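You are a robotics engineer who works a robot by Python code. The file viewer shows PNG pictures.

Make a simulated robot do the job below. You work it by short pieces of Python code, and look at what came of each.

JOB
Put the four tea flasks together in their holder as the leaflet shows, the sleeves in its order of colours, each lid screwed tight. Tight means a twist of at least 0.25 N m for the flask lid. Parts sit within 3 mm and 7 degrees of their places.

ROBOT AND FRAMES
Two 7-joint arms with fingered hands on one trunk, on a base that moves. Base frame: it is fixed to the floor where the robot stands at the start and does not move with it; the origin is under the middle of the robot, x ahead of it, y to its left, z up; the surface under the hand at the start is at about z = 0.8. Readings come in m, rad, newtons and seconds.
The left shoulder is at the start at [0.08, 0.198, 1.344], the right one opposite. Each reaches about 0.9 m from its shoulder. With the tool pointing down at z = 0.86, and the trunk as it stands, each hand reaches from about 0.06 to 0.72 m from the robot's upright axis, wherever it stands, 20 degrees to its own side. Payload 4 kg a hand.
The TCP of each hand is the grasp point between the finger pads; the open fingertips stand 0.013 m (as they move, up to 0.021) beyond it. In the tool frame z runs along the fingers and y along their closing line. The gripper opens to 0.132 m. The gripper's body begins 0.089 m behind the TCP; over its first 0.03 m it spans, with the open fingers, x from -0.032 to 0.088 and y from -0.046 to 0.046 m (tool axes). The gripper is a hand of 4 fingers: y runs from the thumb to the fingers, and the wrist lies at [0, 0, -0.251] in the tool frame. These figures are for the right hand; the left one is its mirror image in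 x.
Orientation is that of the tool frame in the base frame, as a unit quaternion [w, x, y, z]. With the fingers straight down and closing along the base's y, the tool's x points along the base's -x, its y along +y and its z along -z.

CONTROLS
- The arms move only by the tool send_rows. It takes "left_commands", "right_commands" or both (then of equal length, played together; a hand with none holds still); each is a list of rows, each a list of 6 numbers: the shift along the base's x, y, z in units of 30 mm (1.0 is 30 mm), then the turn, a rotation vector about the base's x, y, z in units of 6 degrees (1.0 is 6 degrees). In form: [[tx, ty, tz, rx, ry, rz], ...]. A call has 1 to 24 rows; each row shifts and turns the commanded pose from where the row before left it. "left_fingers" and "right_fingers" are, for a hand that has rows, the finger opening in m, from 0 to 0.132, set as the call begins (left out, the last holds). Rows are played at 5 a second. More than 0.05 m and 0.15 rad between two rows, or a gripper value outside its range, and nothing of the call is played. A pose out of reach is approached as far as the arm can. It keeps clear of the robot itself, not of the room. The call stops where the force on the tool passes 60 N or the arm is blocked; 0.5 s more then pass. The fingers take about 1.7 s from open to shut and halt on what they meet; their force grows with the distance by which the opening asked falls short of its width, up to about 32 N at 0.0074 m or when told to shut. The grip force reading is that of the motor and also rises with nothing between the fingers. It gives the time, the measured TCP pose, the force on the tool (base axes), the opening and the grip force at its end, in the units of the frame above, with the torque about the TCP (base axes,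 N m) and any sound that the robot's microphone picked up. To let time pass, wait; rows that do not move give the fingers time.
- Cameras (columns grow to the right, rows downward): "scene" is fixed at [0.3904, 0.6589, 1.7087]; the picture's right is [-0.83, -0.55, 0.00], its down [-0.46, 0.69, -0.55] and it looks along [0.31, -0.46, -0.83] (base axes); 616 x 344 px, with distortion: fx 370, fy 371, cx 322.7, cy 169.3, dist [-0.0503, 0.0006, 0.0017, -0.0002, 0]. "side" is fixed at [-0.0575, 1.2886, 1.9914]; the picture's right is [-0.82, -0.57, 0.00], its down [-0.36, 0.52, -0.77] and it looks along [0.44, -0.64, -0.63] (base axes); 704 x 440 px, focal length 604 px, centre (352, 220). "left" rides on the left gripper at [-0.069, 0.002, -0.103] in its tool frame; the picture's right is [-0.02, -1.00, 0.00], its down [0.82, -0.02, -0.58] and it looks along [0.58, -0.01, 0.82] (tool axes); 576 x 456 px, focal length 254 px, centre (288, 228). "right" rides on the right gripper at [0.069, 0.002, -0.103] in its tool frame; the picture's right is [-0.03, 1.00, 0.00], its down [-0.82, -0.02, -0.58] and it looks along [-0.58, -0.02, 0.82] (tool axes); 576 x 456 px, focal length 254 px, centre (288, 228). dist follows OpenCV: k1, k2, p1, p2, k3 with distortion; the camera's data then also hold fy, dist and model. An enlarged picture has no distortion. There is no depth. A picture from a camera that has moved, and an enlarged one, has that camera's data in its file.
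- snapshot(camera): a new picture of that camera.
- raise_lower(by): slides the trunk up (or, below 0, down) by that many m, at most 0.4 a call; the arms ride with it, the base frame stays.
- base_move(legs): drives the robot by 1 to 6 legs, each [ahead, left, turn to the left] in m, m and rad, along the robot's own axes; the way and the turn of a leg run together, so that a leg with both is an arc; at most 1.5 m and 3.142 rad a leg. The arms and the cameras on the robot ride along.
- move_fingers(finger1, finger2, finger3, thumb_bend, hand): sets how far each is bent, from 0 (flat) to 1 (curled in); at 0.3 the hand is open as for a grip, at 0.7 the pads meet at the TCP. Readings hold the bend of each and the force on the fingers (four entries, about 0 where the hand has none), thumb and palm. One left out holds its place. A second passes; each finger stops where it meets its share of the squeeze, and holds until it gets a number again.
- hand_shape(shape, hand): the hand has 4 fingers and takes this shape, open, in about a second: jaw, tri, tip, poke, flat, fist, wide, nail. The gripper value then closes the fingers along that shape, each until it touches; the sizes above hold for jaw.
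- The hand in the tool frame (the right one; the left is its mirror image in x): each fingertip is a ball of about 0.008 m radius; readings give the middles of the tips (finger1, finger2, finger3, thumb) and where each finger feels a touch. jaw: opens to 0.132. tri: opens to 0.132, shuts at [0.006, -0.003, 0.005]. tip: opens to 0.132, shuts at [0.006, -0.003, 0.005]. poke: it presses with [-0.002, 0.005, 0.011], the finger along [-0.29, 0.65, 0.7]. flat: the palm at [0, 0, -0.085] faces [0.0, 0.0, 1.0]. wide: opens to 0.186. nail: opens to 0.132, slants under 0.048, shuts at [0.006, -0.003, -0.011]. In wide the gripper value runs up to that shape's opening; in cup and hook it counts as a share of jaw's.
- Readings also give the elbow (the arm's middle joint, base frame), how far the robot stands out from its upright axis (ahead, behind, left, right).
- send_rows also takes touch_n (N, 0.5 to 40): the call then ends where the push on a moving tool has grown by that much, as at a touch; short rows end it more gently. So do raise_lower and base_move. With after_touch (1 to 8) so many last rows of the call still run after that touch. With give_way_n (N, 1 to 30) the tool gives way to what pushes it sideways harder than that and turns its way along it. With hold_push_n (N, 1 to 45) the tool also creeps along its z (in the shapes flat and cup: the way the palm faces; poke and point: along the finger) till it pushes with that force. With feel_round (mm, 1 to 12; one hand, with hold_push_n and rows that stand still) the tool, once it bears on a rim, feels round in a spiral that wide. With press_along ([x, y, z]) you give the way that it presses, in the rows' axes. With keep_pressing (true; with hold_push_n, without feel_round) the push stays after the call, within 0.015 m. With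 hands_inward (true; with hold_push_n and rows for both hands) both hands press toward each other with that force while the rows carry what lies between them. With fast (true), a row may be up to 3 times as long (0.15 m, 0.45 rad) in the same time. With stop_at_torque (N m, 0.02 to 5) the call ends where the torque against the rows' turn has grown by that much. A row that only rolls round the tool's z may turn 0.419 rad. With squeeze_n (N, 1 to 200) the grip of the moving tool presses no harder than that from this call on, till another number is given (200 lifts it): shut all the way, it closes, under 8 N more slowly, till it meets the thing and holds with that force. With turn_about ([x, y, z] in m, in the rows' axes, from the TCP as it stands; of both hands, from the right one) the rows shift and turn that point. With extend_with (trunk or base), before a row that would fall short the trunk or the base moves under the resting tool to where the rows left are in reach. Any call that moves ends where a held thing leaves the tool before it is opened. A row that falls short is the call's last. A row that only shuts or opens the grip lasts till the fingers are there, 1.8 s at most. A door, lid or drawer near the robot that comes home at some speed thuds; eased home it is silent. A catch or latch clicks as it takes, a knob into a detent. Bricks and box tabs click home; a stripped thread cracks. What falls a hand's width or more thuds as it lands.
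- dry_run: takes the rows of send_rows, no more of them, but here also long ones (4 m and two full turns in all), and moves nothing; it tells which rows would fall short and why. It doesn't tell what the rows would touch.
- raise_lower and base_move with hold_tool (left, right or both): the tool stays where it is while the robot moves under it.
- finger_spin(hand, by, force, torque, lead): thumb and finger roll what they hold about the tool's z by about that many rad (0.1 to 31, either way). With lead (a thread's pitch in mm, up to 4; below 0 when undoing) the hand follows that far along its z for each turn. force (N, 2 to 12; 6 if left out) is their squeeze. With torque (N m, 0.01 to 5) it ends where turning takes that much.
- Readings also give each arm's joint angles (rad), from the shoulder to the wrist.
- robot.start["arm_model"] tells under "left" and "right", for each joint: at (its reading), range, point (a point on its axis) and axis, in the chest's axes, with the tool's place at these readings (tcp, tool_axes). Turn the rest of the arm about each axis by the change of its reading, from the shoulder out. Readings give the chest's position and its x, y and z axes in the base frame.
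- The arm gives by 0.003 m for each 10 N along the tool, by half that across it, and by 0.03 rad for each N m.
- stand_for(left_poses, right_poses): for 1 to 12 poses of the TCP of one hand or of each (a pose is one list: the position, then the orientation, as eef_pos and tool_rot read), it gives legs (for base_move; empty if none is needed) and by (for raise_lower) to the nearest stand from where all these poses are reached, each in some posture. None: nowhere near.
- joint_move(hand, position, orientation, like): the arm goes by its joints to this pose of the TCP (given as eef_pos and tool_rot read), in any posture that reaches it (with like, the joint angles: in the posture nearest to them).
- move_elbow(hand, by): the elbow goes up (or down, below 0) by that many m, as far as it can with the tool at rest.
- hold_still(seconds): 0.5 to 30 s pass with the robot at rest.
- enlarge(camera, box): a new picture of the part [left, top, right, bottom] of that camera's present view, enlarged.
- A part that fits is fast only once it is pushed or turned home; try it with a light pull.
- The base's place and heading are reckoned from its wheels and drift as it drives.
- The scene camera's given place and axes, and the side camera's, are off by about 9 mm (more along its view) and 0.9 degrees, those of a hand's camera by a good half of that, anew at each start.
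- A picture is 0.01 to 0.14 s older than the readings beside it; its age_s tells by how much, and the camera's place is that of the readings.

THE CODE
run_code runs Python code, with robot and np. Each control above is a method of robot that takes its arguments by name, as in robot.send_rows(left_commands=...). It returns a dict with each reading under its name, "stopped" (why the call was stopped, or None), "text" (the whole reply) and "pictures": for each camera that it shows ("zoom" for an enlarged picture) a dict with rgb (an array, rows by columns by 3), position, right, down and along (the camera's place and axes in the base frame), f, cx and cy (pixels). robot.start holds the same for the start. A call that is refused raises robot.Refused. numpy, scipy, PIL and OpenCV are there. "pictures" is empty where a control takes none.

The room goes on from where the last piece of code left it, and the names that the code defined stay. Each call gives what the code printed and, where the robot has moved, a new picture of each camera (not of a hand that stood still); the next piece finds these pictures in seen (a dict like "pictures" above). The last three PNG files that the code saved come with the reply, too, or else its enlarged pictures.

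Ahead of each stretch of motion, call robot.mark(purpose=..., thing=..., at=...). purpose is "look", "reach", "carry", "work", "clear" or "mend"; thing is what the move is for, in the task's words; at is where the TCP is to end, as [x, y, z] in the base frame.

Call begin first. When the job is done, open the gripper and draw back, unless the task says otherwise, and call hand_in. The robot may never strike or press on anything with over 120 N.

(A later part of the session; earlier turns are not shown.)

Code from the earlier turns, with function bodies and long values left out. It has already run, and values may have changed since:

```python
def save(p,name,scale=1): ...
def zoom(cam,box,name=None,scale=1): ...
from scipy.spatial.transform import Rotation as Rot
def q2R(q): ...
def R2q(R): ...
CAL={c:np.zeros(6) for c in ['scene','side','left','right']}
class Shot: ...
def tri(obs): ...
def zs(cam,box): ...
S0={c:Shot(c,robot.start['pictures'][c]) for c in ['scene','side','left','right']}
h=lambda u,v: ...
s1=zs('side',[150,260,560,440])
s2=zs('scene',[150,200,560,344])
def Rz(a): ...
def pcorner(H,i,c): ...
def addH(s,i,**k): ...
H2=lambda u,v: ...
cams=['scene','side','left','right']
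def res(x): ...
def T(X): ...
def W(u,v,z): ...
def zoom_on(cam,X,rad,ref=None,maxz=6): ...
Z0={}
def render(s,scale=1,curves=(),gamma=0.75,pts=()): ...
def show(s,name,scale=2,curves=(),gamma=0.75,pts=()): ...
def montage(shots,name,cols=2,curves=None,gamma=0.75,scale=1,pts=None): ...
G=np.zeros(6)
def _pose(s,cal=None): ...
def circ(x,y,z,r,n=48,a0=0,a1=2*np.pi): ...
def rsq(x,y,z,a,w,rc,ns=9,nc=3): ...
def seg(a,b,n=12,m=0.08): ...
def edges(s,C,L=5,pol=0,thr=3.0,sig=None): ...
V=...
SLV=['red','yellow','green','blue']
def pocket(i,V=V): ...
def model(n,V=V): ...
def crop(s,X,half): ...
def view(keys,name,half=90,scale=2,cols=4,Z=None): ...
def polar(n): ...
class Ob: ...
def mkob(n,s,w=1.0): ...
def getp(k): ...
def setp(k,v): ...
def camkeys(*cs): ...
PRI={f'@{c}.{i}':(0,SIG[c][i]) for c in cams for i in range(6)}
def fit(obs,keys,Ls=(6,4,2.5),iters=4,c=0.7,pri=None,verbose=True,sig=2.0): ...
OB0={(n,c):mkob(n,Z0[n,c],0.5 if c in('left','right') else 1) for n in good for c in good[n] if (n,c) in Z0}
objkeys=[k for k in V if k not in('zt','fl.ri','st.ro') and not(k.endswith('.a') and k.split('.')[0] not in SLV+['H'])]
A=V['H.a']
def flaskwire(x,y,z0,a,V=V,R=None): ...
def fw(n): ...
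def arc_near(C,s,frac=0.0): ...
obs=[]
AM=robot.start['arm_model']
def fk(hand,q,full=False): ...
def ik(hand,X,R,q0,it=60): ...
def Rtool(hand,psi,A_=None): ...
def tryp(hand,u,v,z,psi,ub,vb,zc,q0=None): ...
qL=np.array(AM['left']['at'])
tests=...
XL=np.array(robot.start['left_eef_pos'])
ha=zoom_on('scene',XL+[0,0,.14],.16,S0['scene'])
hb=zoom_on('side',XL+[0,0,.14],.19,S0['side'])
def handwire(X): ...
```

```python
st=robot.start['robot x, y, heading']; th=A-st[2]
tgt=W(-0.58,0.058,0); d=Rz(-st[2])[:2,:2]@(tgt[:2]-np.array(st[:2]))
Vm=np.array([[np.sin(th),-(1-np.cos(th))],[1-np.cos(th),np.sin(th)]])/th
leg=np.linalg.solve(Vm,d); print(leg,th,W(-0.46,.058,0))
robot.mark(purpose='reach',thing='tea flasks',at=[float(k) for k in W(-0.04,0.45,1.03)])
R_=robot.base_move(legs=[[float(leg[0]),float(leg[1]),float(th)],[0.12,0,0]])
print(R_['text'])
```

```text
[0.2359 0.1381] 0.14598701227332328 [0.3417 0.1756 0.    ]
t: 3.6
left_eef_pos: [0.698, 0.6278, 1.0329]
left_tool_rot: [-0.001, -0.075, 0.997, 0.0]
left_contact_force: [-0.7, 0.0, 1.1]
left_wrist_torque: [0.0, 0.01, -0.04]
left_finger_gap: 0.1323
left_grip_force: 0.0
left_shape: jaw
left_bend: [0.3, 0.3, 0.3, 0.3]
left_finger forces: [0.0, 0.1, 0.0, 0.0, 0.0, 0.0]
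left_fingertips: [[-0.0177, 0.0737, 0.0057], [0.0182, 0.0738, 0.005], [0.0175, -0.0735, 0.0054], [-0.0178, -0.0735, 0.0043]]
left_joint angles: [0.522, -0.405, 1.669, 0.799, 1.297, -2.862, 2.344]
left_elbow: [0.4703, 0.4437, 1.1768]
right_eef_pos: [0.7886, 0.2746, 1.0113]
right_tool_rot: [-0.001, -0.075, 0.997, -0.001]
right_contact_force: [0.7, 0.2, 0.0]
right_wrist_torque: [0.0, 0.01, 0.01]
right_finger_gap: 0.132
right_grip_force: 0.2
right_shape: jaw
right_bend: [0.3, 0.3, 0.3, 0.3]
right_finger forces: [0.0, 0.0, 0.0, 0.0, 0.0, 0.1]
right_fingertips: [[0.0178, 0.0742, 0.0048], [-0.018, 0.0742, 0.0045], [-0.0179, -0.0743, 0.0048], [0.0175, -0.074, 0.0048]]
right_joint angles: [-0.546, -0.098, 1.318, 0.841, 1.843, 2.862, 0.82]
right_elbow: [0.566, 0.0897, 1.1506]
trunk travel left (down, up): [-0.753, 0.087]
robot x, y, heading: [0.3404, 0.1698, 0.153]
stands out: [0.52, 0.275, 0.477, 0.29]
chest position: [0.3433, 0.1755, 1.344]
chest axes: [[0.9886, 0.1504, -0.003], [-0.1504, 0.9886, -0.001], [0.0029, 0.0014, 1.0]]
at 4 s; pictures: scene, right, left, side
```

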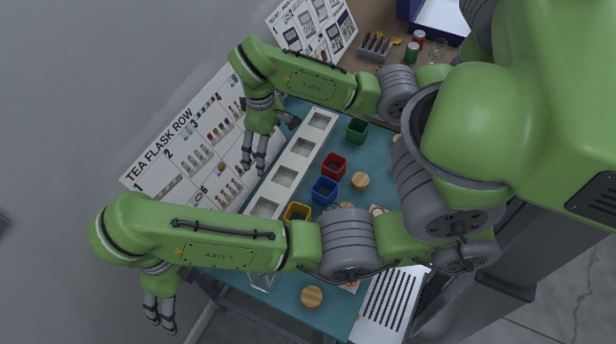

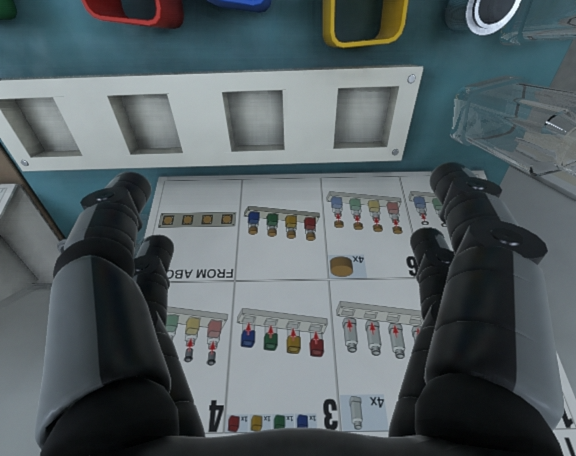

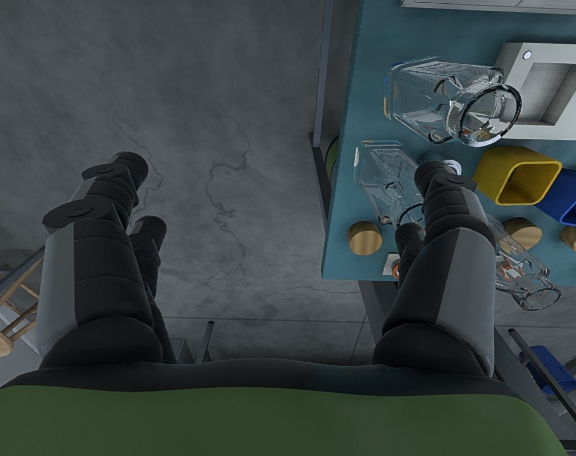

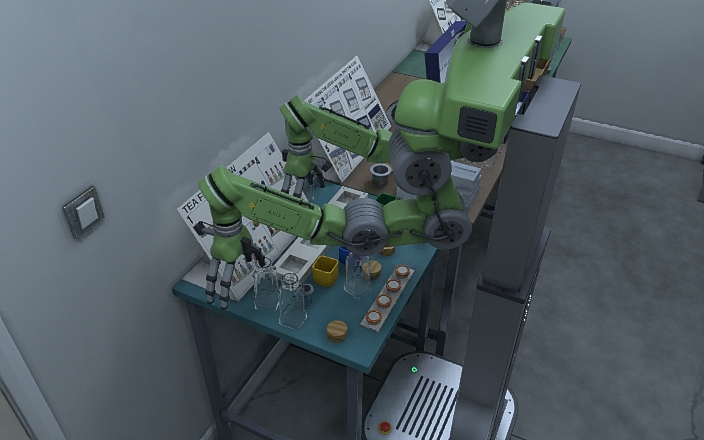

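```python
print(R_['right_eef_pos'],R_['right_tool_rot'],R_['pictures'].keys())
EX={}
def getp(k):
    if k[0]=='@':
        c,i=k[1:].split('.'); return (G if c=='G' else EX[c] if c in EX else CAL[c])[int(i)]
    return V[k]
def setp(k,v):
    if k[0]=='@': c,i=k[1:].split('.'); (G if c=='G' else EX[c] if c in EX else CAL[c])[int(i)]=v
    else: V[k]=v
def newstop(name):
    EX[name]=np.zeros(6)
    for i in range(6): PRI[f'@{name}.{i}']=(0,.0004 if i<3 else .0012)
    return EX[name]
for i,sd in enumerate([.02,.02,.0005,.0007,.0007,.03]): PRI[f'@G.{i}']=(0,sd)
for c in ['left','right']:
    e=newstop(c[0]+'0')
    for k,s in Z0.items():
        if k[1]==c: s.extra=e
def cpos(n):
    if n[0]=='p': c=pocket(int(n[1])); c[2]=V['H.z']; return c,.04
    return model(n)[0].mean(0),(.045 if n in SLV else .032)
ZS={}; OBS={}
def look(stop,cam,objs,w=0.5):
    e=newstop(stop); ref=Shot(cam,robot.snapshot(camera=cam)['pictures'][cam]); ref.extra=e; ZS[stop,'full']=ref
    for n in objs:
        X,rad=cpos(n); s=zoom_on(cam,X,rad,ref)
        if s is None: print('not in view',n); continue
        s.extra=e; ZS[stop,n]=s; OBS[stop,n]=mkob(n,s,w)
    return ref
def viewS(keys,name,cols=3,scale=1):
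    montage([ZS[k] for k in keys],name,cols,[model(k[1]) if k[1]!='full' else [] for k in keys],scale=scale)
look('r1','right',['p1','p2','p3','p4','yellow'])
look('l1','left',['f1','p1','yellow','lA','f3'])
viewS([k for k in ZS if k[0]=='r1' and k[1]!='full'],'a.png')
viewS([k for k in ZS if k[0]=='l1' and k[1]!='full'],'b.png')
```

```text
[0.7886, 0.2746, 1.0113] [-0.001, -0.075, 0.997, -0.001] dict_keys([])
at 4 s; pictures: a.png, b.png
```

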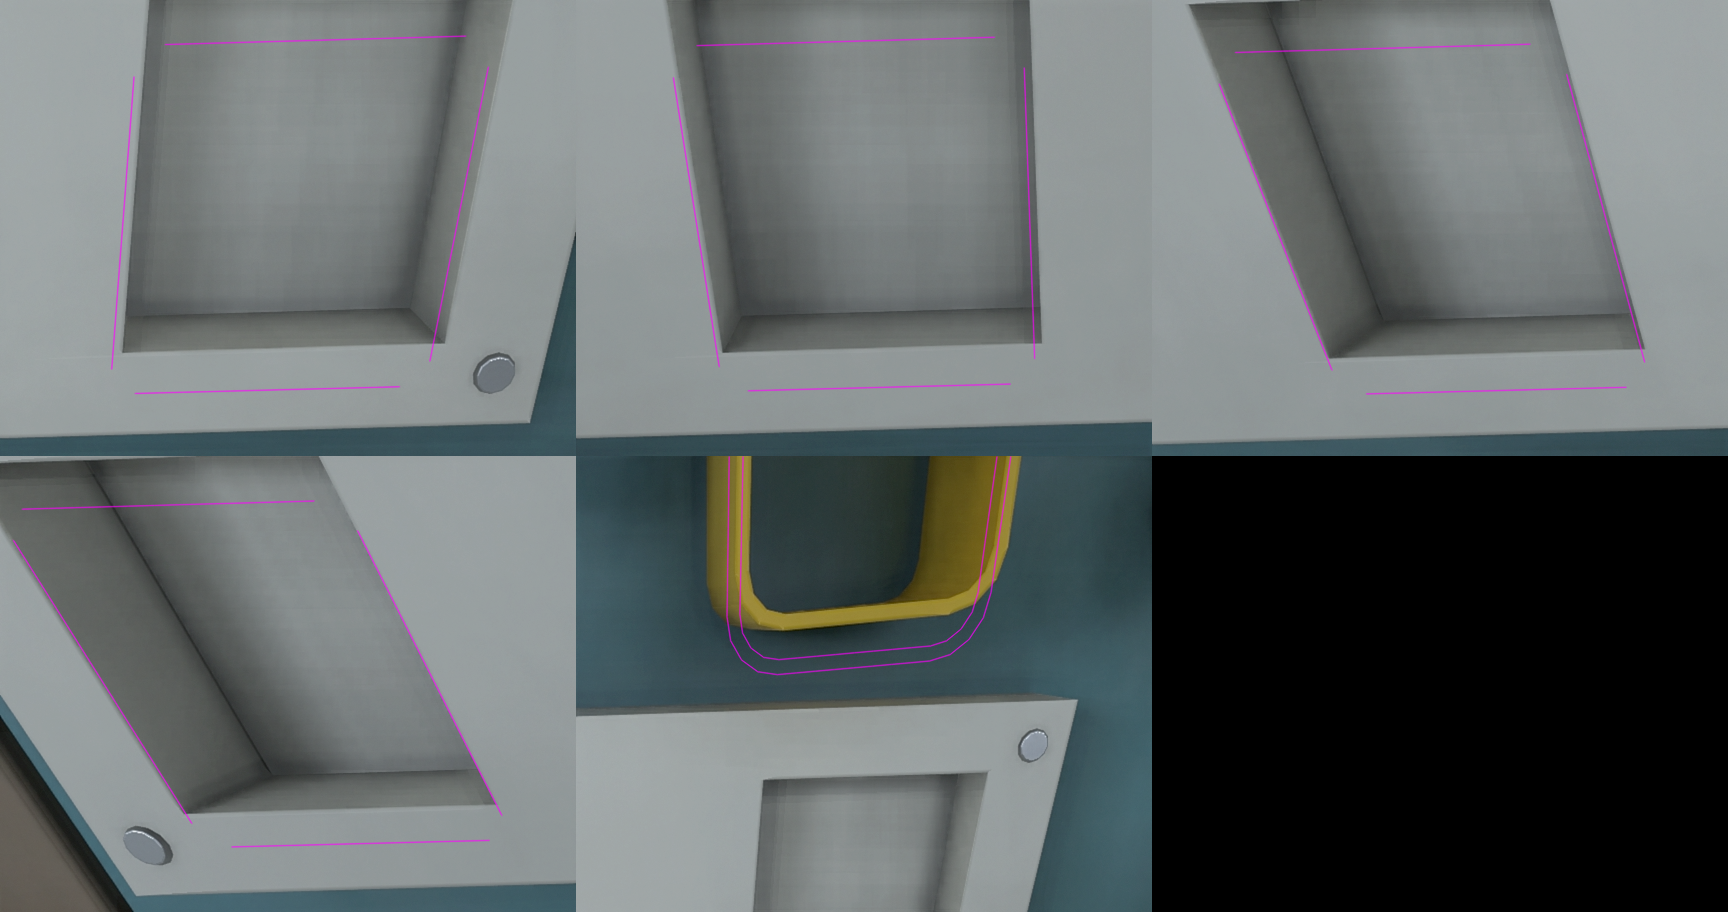

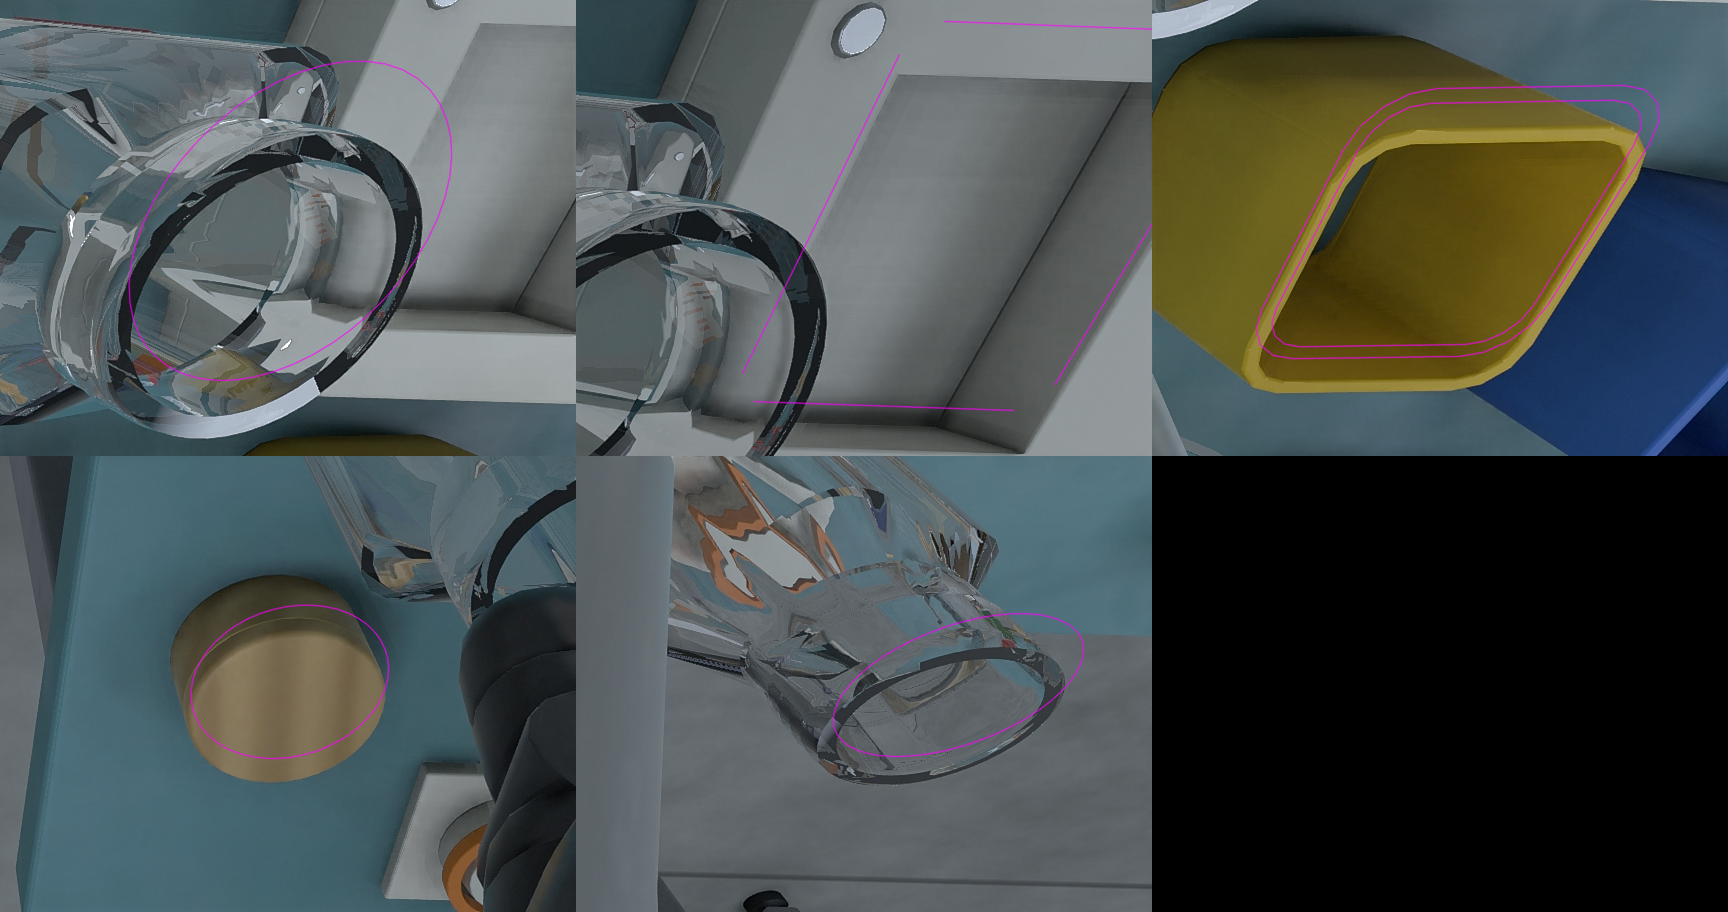

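```python
def shiftall(d):
    for k in V:
        if k.endswith('.x'): V[k]+=d[0]
        if k.endswith('.y'): V[k]+=d[1]
    G[:2]+=d[:2]
shiftall(Rz(A)@np.array([-.008,.0015,0]))
def cpos(n):
    if n[0]=='p': c=pocket(int(n[1])); c[2]=V['H.z']; return c,.046
    return model(n)[0].mean(0),(.048 if n in SLV else .034)
look('r1','right',['p1','p2','p3','p4','yellow'])
look('l1','left',['f1','p1','yellow','lA','f3'])
for st_ in ['r1','l1']:
    fit([o for k,o in OBS.items() if k[0]==st_],camkeys(st_),Ls=(25,15,8,4),pri={f'@{st_}.{i}':(0,.004 if i<3 else .005) for i in range(6)})
allobs=lambda: list(OB0.values())+list(OBS.values())
for o in allobs(): o.extract(3)
fit(allobs(),objkeys+camkeys(*cams,'G',*EX),Ls=(0,2.5),iters=4)
viewS([k for k in ZS if k[0]=='r1' and k[1]!='full'],'a.png')
viewS([k for k in ZS if k[0]=='l1' and k[1]!='full'],'b.png')
```

```text
n 235 med 0.07 @r1.0=0.0005(1.0) @r1.1=0.0001(0.5) @r1.2=-0.0015(0.4) @r1.3=0.0011(1.4) @r1.4=0.0008(3.5) @r1.5=-0.0031(0.6)
n 278 med 0.31 @l1.0=0.0012(0.3) @l1.1=0.0007(0.2) @l1.2=-0.0005(0.4) @l1.3=0.0038(0.8) @l1.4=0.0031(0.9) @l1.5=-0.0033(0.7)
n 4568 med 0.11 H.x=0.7976(2.1) H.y=0.1860(2.3) H.a=0.1504(3.0) H.z=0.8266(2.5) H.p=0.1150(0.6) H.w=0.0602(0.3) fl.z=0.9464(2.2) fl.ro=0.0204(0.1) sl.z=0.8515(2.4) sl.wo=0.0589(0.3) sl.wi=0.0531(0.3) sl.ro=0.0119(0.4) sl.ri=0.0093(0.4) st.z=0.8472(2.4) st.ri=0.0138(0.1) st.zf=0.8433(2.5) st.rf=0.0205(0.1) pg.z=0.8173(2.5) pg.r=0.0139(0.1) rg.z=0.8173(2.5) rg.ro=0.0204(0.1) rg.ri=0.0165(0.1) ld.z=0.8226(2.5) ld.r=0.0255(0.1) f1.x=0.7506(1.8) f1.y=0.4924(1.8) f2.x=0.6590(1.8) f2.y=0.4985(1.8) f3.x=0.5834(2.0) f3.y=0.3117(2.0) f4.x=0.9599(2.6) f4.y=0.0812(2.8) yellow.x=0.6817(1.9) yellow.y=0.3272(1.9) yellow.a=0.2013(6.4) blue.x=0.6677(2.0) blue.y=0.2208(2.1) blue.a=0.0122(9.6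) red.x=0.6904(2.1) red.y=0.1382(2.4) red.a=0.0359(8.1) green.x=0.7041(2.4) green.y=-0.0175(2.9) green.a=0.1305(9.9) sA.x=0.6714(1.8) sA.y=0.4276(1.8) sB.x=0.5433(2.4) sB.y=0.0129(2.9) sC.x=0.9846(3.1) sC.y=0.0047(3.0) sD.x=1.0429(3.3) sD.y=0.0418(3.0) r1.x=0.4850(2.1) r1.y=0.3823(1.9) r2.x=0.4945(2.1) r2.y=0.3191(2.0) r3.x=0.5041(2.2) r3.y=0.2558(2.1) r4.x=0.5137(2.2) r4.y=0.1925(2.3) lA.x=0.5361(2.0) lA.y=0.4737(1.8) lB.x=0.5880(2.1) lB.y=0.2353(2.1) lC.x=0.6066(2.2) lC.y=0.1285(2.4) lD.x=0.5747(2.5) lD.y=-0.0629(3.2) g1.x=0.4850(2.1) g1.y=0.3823(1.9) g2.x=0.4945(2.1) g2.y=0.3191(2.0) g3.x=0.5041(2.2) g3.y=0.2558(2.1) g4.x=0.5137(2.2) g4.y=0.1925(2.3) @scene.0=-0.0028(2.4) @scene.1=0.0009(2.2) @scene.2=0.0003(3.7) @scene.3=0.0080(1.5) @scene.4=0.0016(2.0) @scene.5=-0.0022(2.6) @side.0=0.0016(3.6) @side.1=0.0010(2.5) @side.2=0.0018(7.0) @side.3=0.0064(1.2) @side.4=-0.0001(2.3) @side.5=-0.0046(2.2) @left.0=0.0004(2.0) @left.1=0.0026(1.9) @left.2=-0.0043(1.9) @left.3=-0.0030(1.7) @left.4=-0.0082(2.1) @left.5=-0.0058(2.6) @right.0=0.0000(2.0) @right.1=-0.0030(1.9) @right.2=0.0034(2.0) @right.3=-0.0094(1.8) @right.4=0.0047(2.0) @right.5=0.0051(2.5) @G.0=-0.0072(1.8) @G.1=-0.0018(1.7) @G.2=0.0005(0.4) @G.3=-0.0001(0.6) @G.4=-0.0003(0.7) @G.5=0.0036(1.5) @l0.0=0.0001(0.4) @l0.1=-0.0002(0.4) @l0.2=0.0003(0.4) @l0.3=-0.0007(1.1) @l0.4=-0.0004(1.1) @l0.5=0.0004(1.1) @r0.0=-0.0001(0.4) @r0.1=0.0002(0.4) @r0.2=0.0001(0.4) @r0.3=0.0002(1.0) @r0.4=-0.0002(1.1) @r0.5=0.0001(1.1) @r1.0=0.0001(0.4) @r1.1=-0.0002(0.4) @r1.2=-0.0001(0.4) @r1.3=0.0000(1.0) @r1.4=-0.0002(1.1) @r1.5=-0.0001(1.1) @l1.0=-0.0001(0.4) @l1.1=0.0002(0.4) @l1.2=-0.0002(0.4) @l1.3=0.0010(1.1) @l1.4=0.0007(1.1) @l1.5=-0.0004(1.1)
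at 4 s; pictures: a.png, b.png
```

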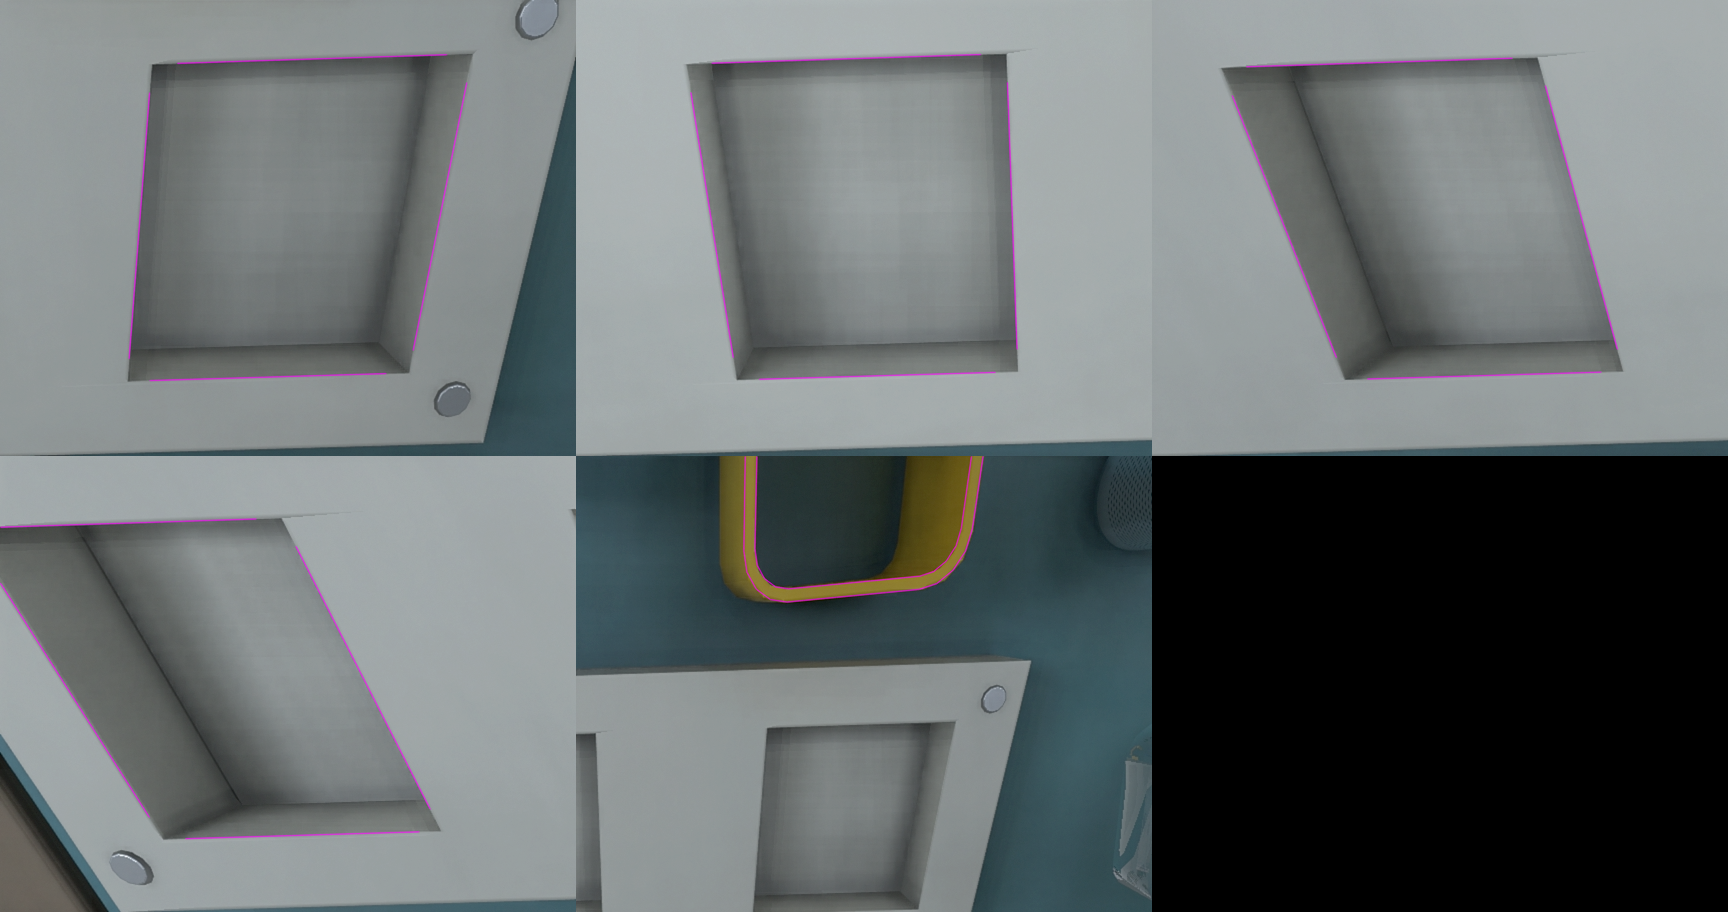

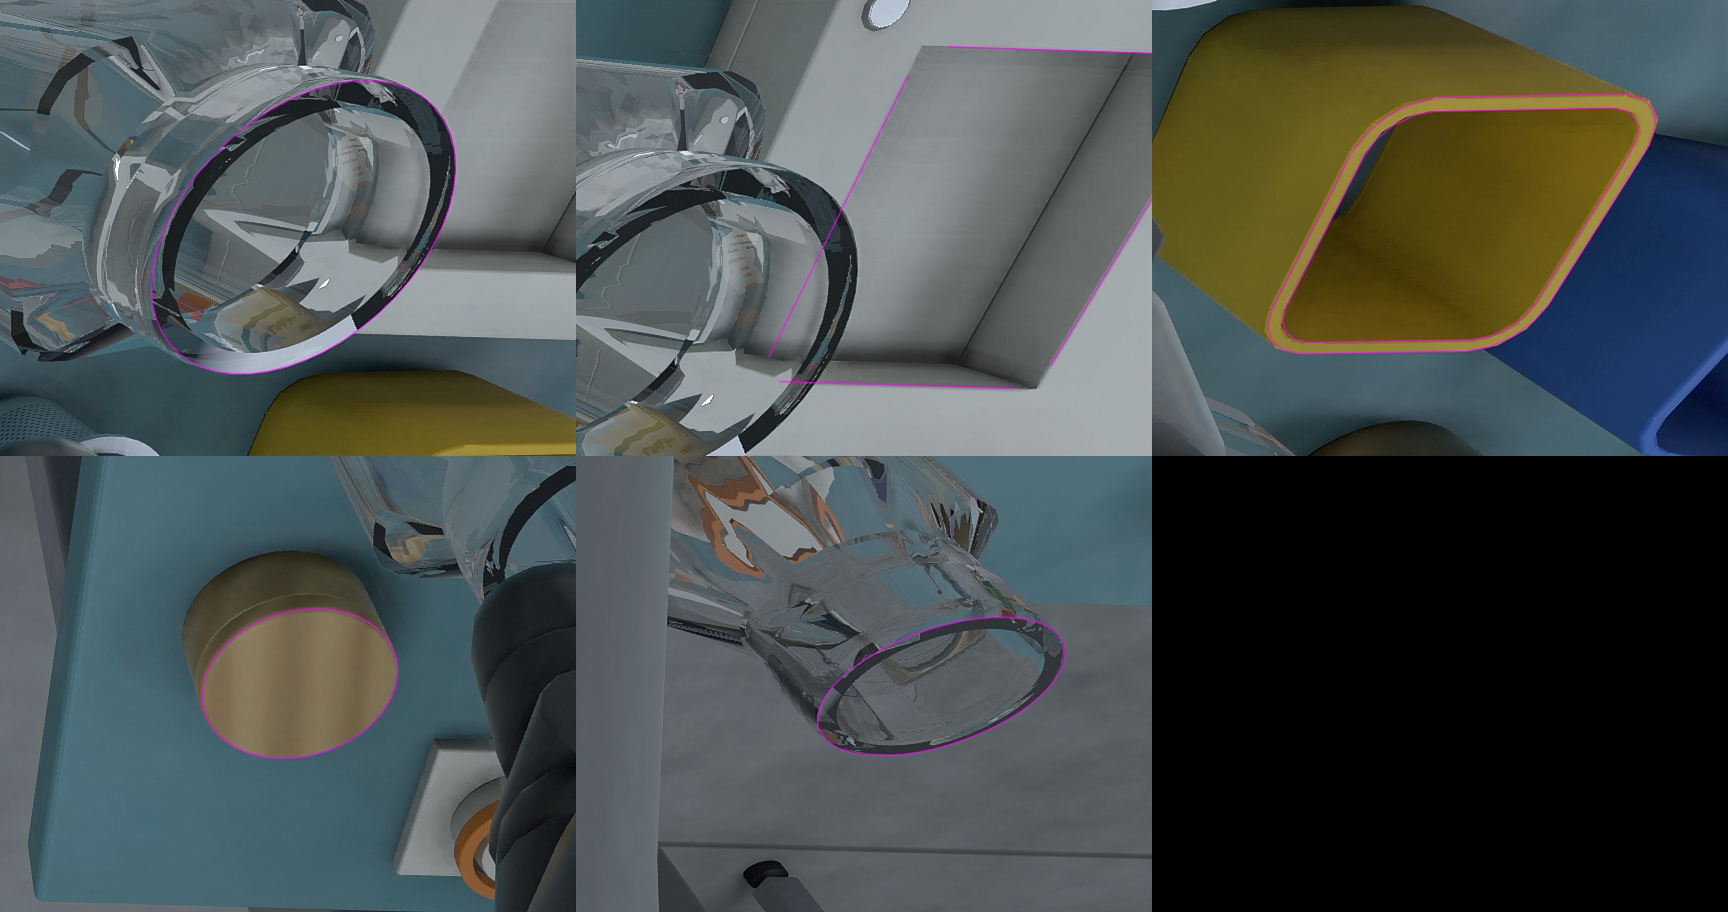

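```python
O=np.array([V['H.x'],V['H.y'],0]); A=V['H.a']; V['zt']=V['sl.z']-.055; V['fl.zs']=V['zt']+.117
MOUNT={}
def tcp(r,hand): return np.array(r[hand+'_eef_pos']),q2R(r[hand+'_tool_rot'])
for hd in ['left','right']:
    out=[]
    for r,s in [(robot.start,S0[hd]),(R_,ZS[hd[0]+'1','full'])]:
        X,Rm=tcp(r,hd); out.append((Rm.T@(s.p0-X),Rm.T@s.R0)); print(hd,out[-1][0],out[-1][1].T.ravel())
def sphere_sil(s,c,r,n=36):
    p,_=s.pose(); d=c-p; D=np.linalg.norm(d); d/=D; e1=np.cross(d,[0,0,1]); e1/=np.linalg.norm(e1); e2=np.cross(d,e1)
    t=np.linspace(0,2*np.pi,n+1); rr=r*np.sqrt(1-(r/D)**2)
    return c-d*r*r/D+rr*(np.outer(np.cos(t),e1)+np.outer(np.sin(t),e2))
shots=[];cur=[]
for hd in ['right','left']:
    X,Rm=tcp(R_,hd); ref=ZS[hd[0]+'1','full']
    for t in R_[hd+'_fingertips']:
        c=X+Rm@np.array(t); s=zoom_on(hd,c,.02,ref); s.extra=ref.extra; shots.append(s); cur.append([sphere_sil(s,c,.008)])
TIP1=shots
montage(shots,'a.png',4,cur,gamma=.5,scale=.7)
V['H.zf']=.802
def floor_edge(V,i,k):
    c=pocket(i,V); c[2]=V['H.zf']; w=V['H.w']/2
    return seg(c+Rz(V['H.a']+k*np.pi/2)@np.array([w,w,0]),c+Rz(V['H.a']+(k+1)*np.pi/2)@np.array([w,w,0]),m=.25)
fit([Ob(ZS['r1','p4'],lambda V:[floor_edge(V,4,2),floor_edge(V,4,3)]),Ob(ZS['r1','p3'],lambda V:[floor_edge(V,3,2),floor_edge(V,3,3)])],['H.zf'],Ls=(15,6,3))
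a=zoom_on('left',[V['f1.x'],V['f1.y'],.86],.075,ZS['l1','full']); a.extra=EX['l1']
b=zoom_on('left',[V['f2.x'],V['f2.y'],.84],.06,ZS['l1','full']); b.extra=EX['l1']
c=zs('right',[440,60,576,190]); c.extra=EX['r1']
d=zs('left',[375,50,465,130]); d.extra=EX['l1']
FZ=[a,b,c,d]
montage([a,b,c,d],'b.png',2,[fw('f1'),fw('f2'),fw('f1'),fw('f1')],scale=1.4)
montage([a,b,c,d],'c.png',2,scale=1.4)
```

```text
left [-0.0692  0.0017 -0.1018] [-0.0232 -0.9997  0.0022  0.8167 -0.0202 -0.5768  0.5766 -0.0116  0.8169]
left [-0.0688 -0.0004 -0.1021] [-0.0268 -0.9996 -0.0007  0.8166 -0.0214 -0.5767  0.5765 -0.016   0.8169]
right [ 0.0702  0.0038 -0.1025] [-0.0265  0.9996  0.0006 -0.8157 -0.0213 -0.5781 -0.5779 -0.0158  0.816 ]
right [ 0.0704  0.0037 -0.1039] [-0.0261  0.9997 -0.0001 -0.8157 -0.0213 -0.5781 -0.5779 -0.015   0.816 ]
n 47 med 0.29 H.zf=0.8046(0.1)
at 4 s; pictures: a.png, b.png, c.png
```

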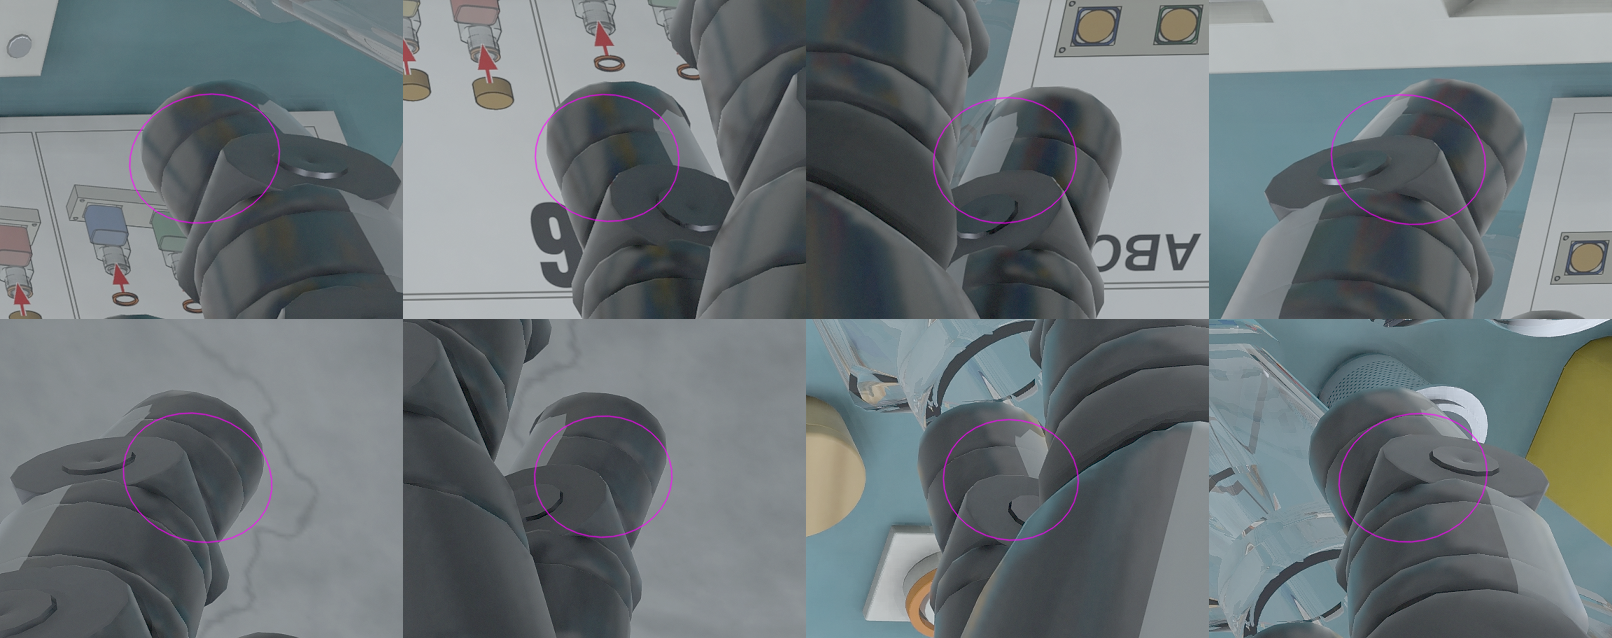

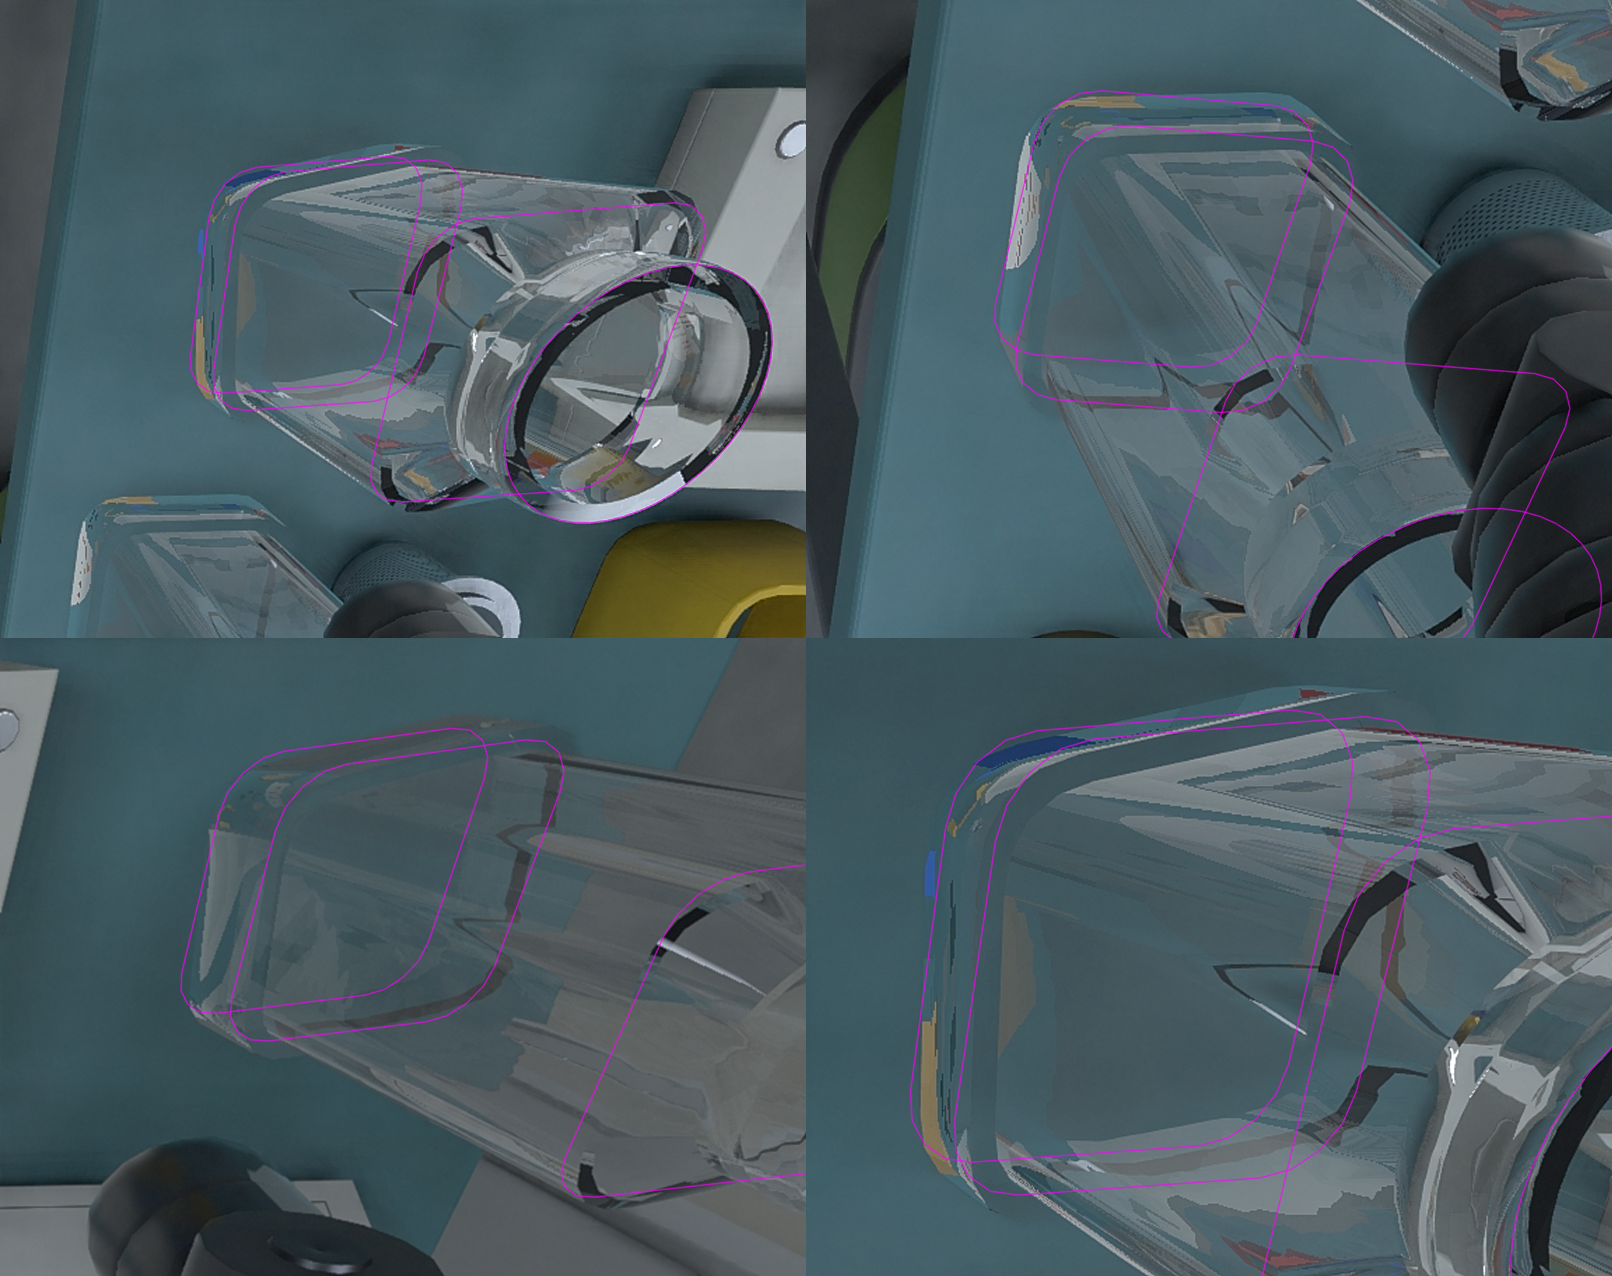

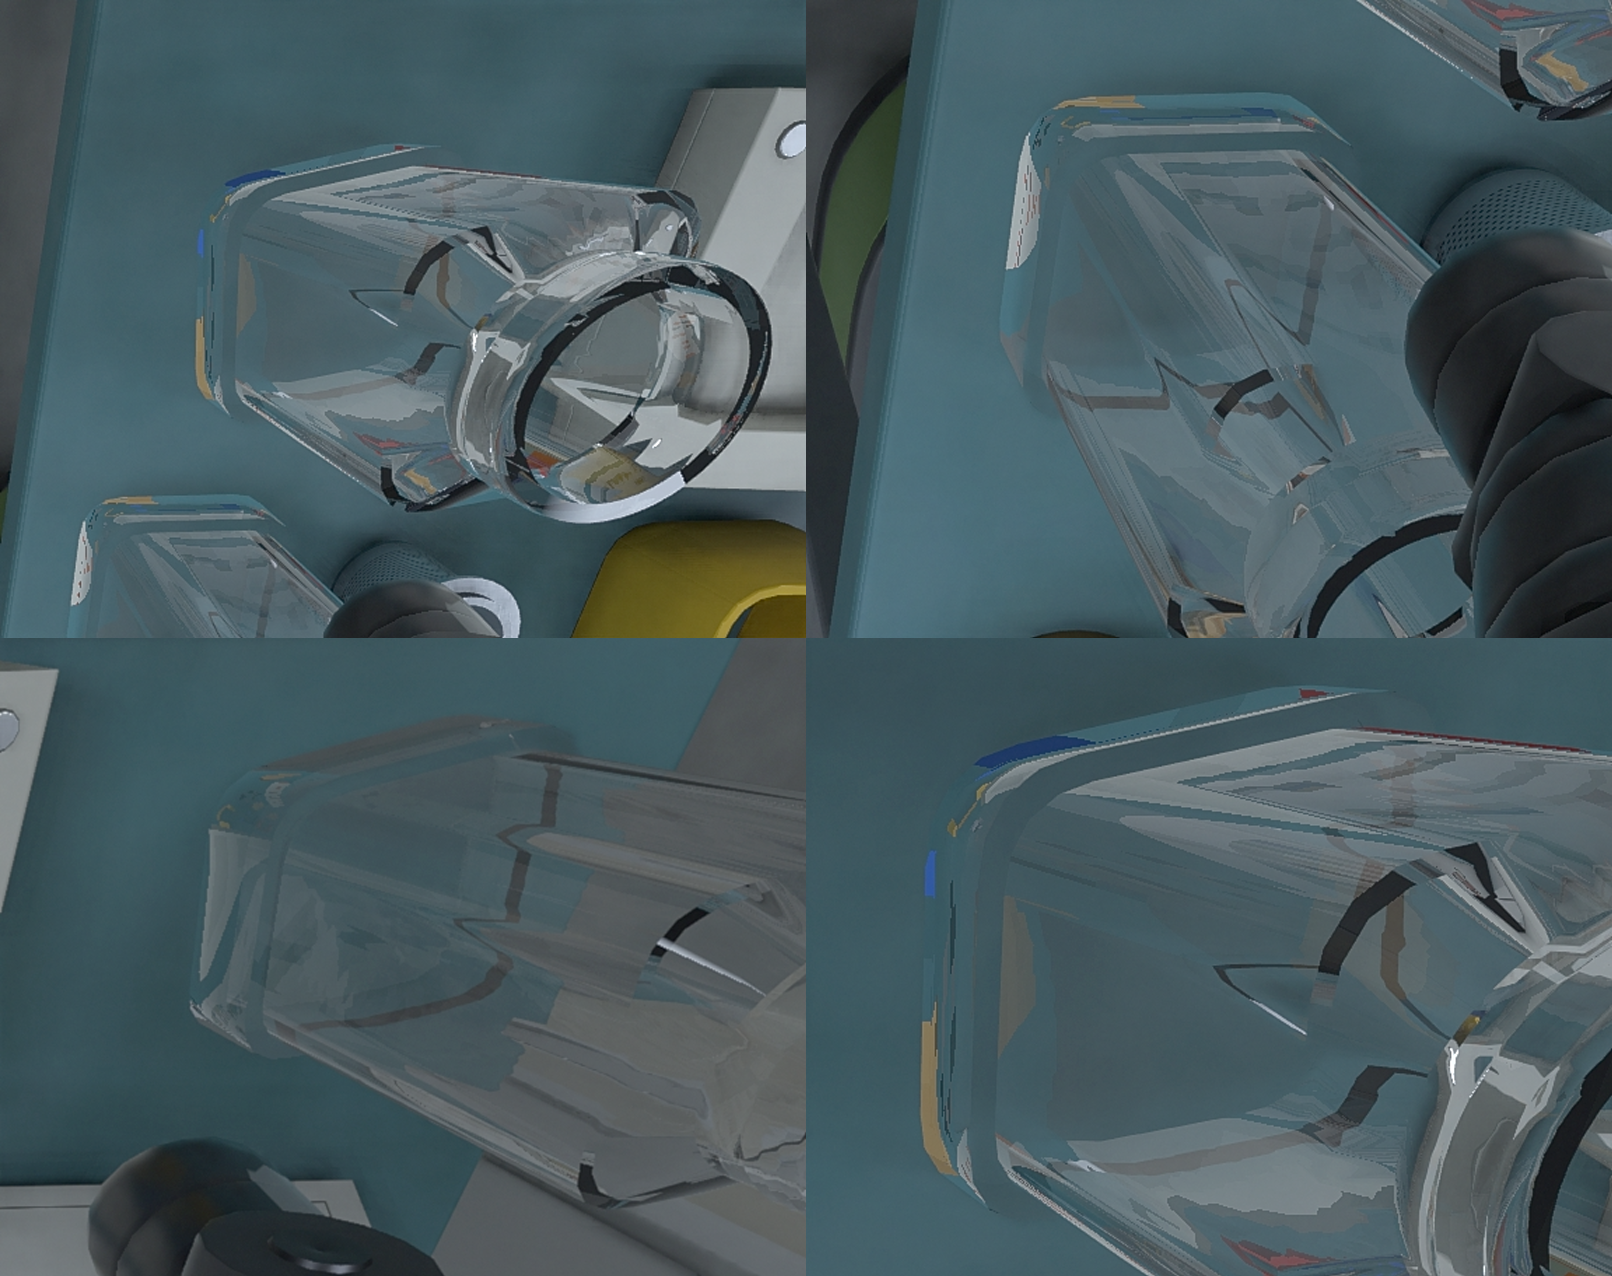

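```python
r=robot.snapshot(camera='left'); print(r.keys()); print(r['text'])
def sides(n,s,w,z,V,frac=0.15,m=.2):
    c=np.array([V[n+'.x'],V[n+'.y'],z]); out=[]
    for k in s:
        a=V[n+'.a']+k*np.pi/2
        out.append(seg(c+Rz(a)@np.array([w/2,-w/2,0]),c+Rz(a)@np.array([w/2,w/2,0]),n=16,m=m))
    return out
# side 0 far, 1 left, 2 near, 3 right
def footob(n,s,ks): return Ob(s,lambda V:sides(n,ks,V['fl.wf'],V['zt']+.001,V)+sides(n,ks,V['fl.wf'],V['zt']+V['fl.hf'],V)+sides(n,ks,V['fl.wb'],V['zt']+V['fl.hf'],V))
V.update({'fl.wf':.0565,'fl.hf':.026,'fl.wb':.050,'f1.a':A+.24,'f2.a':A+.03})
FO=[footob('f1',FZ[3],[0,1]),footob('f2',FZ[1],[0,1]),footob('f1',FZ[2],[2,3])]
fit(FO,['f1.a','f2.a','fl.wf','fl.wb','fl.hf'],Ls=(7,4,3))
montage([FZ[3],FZ[1],FZ[2],Z0['f3','scene']],'b.png',2,[fw('f1'),fw('f2'),fw('f1'),fw('f3')],scale=1.4,pts=[o.pts() for o in FO]+[[]])
```

```text
dict_keys(['stopped', 'text', 'taken', 'pictures'])
taken
n 261 med 0.57 f1.a=0.3729(4.1) f2.a=0.2076(6.4) fl.wf=0.0588(0.1) fl.wb=0.0519(0.2) fl.hf=0.0258(0.3)
at 4 s; pictures: b.png
```

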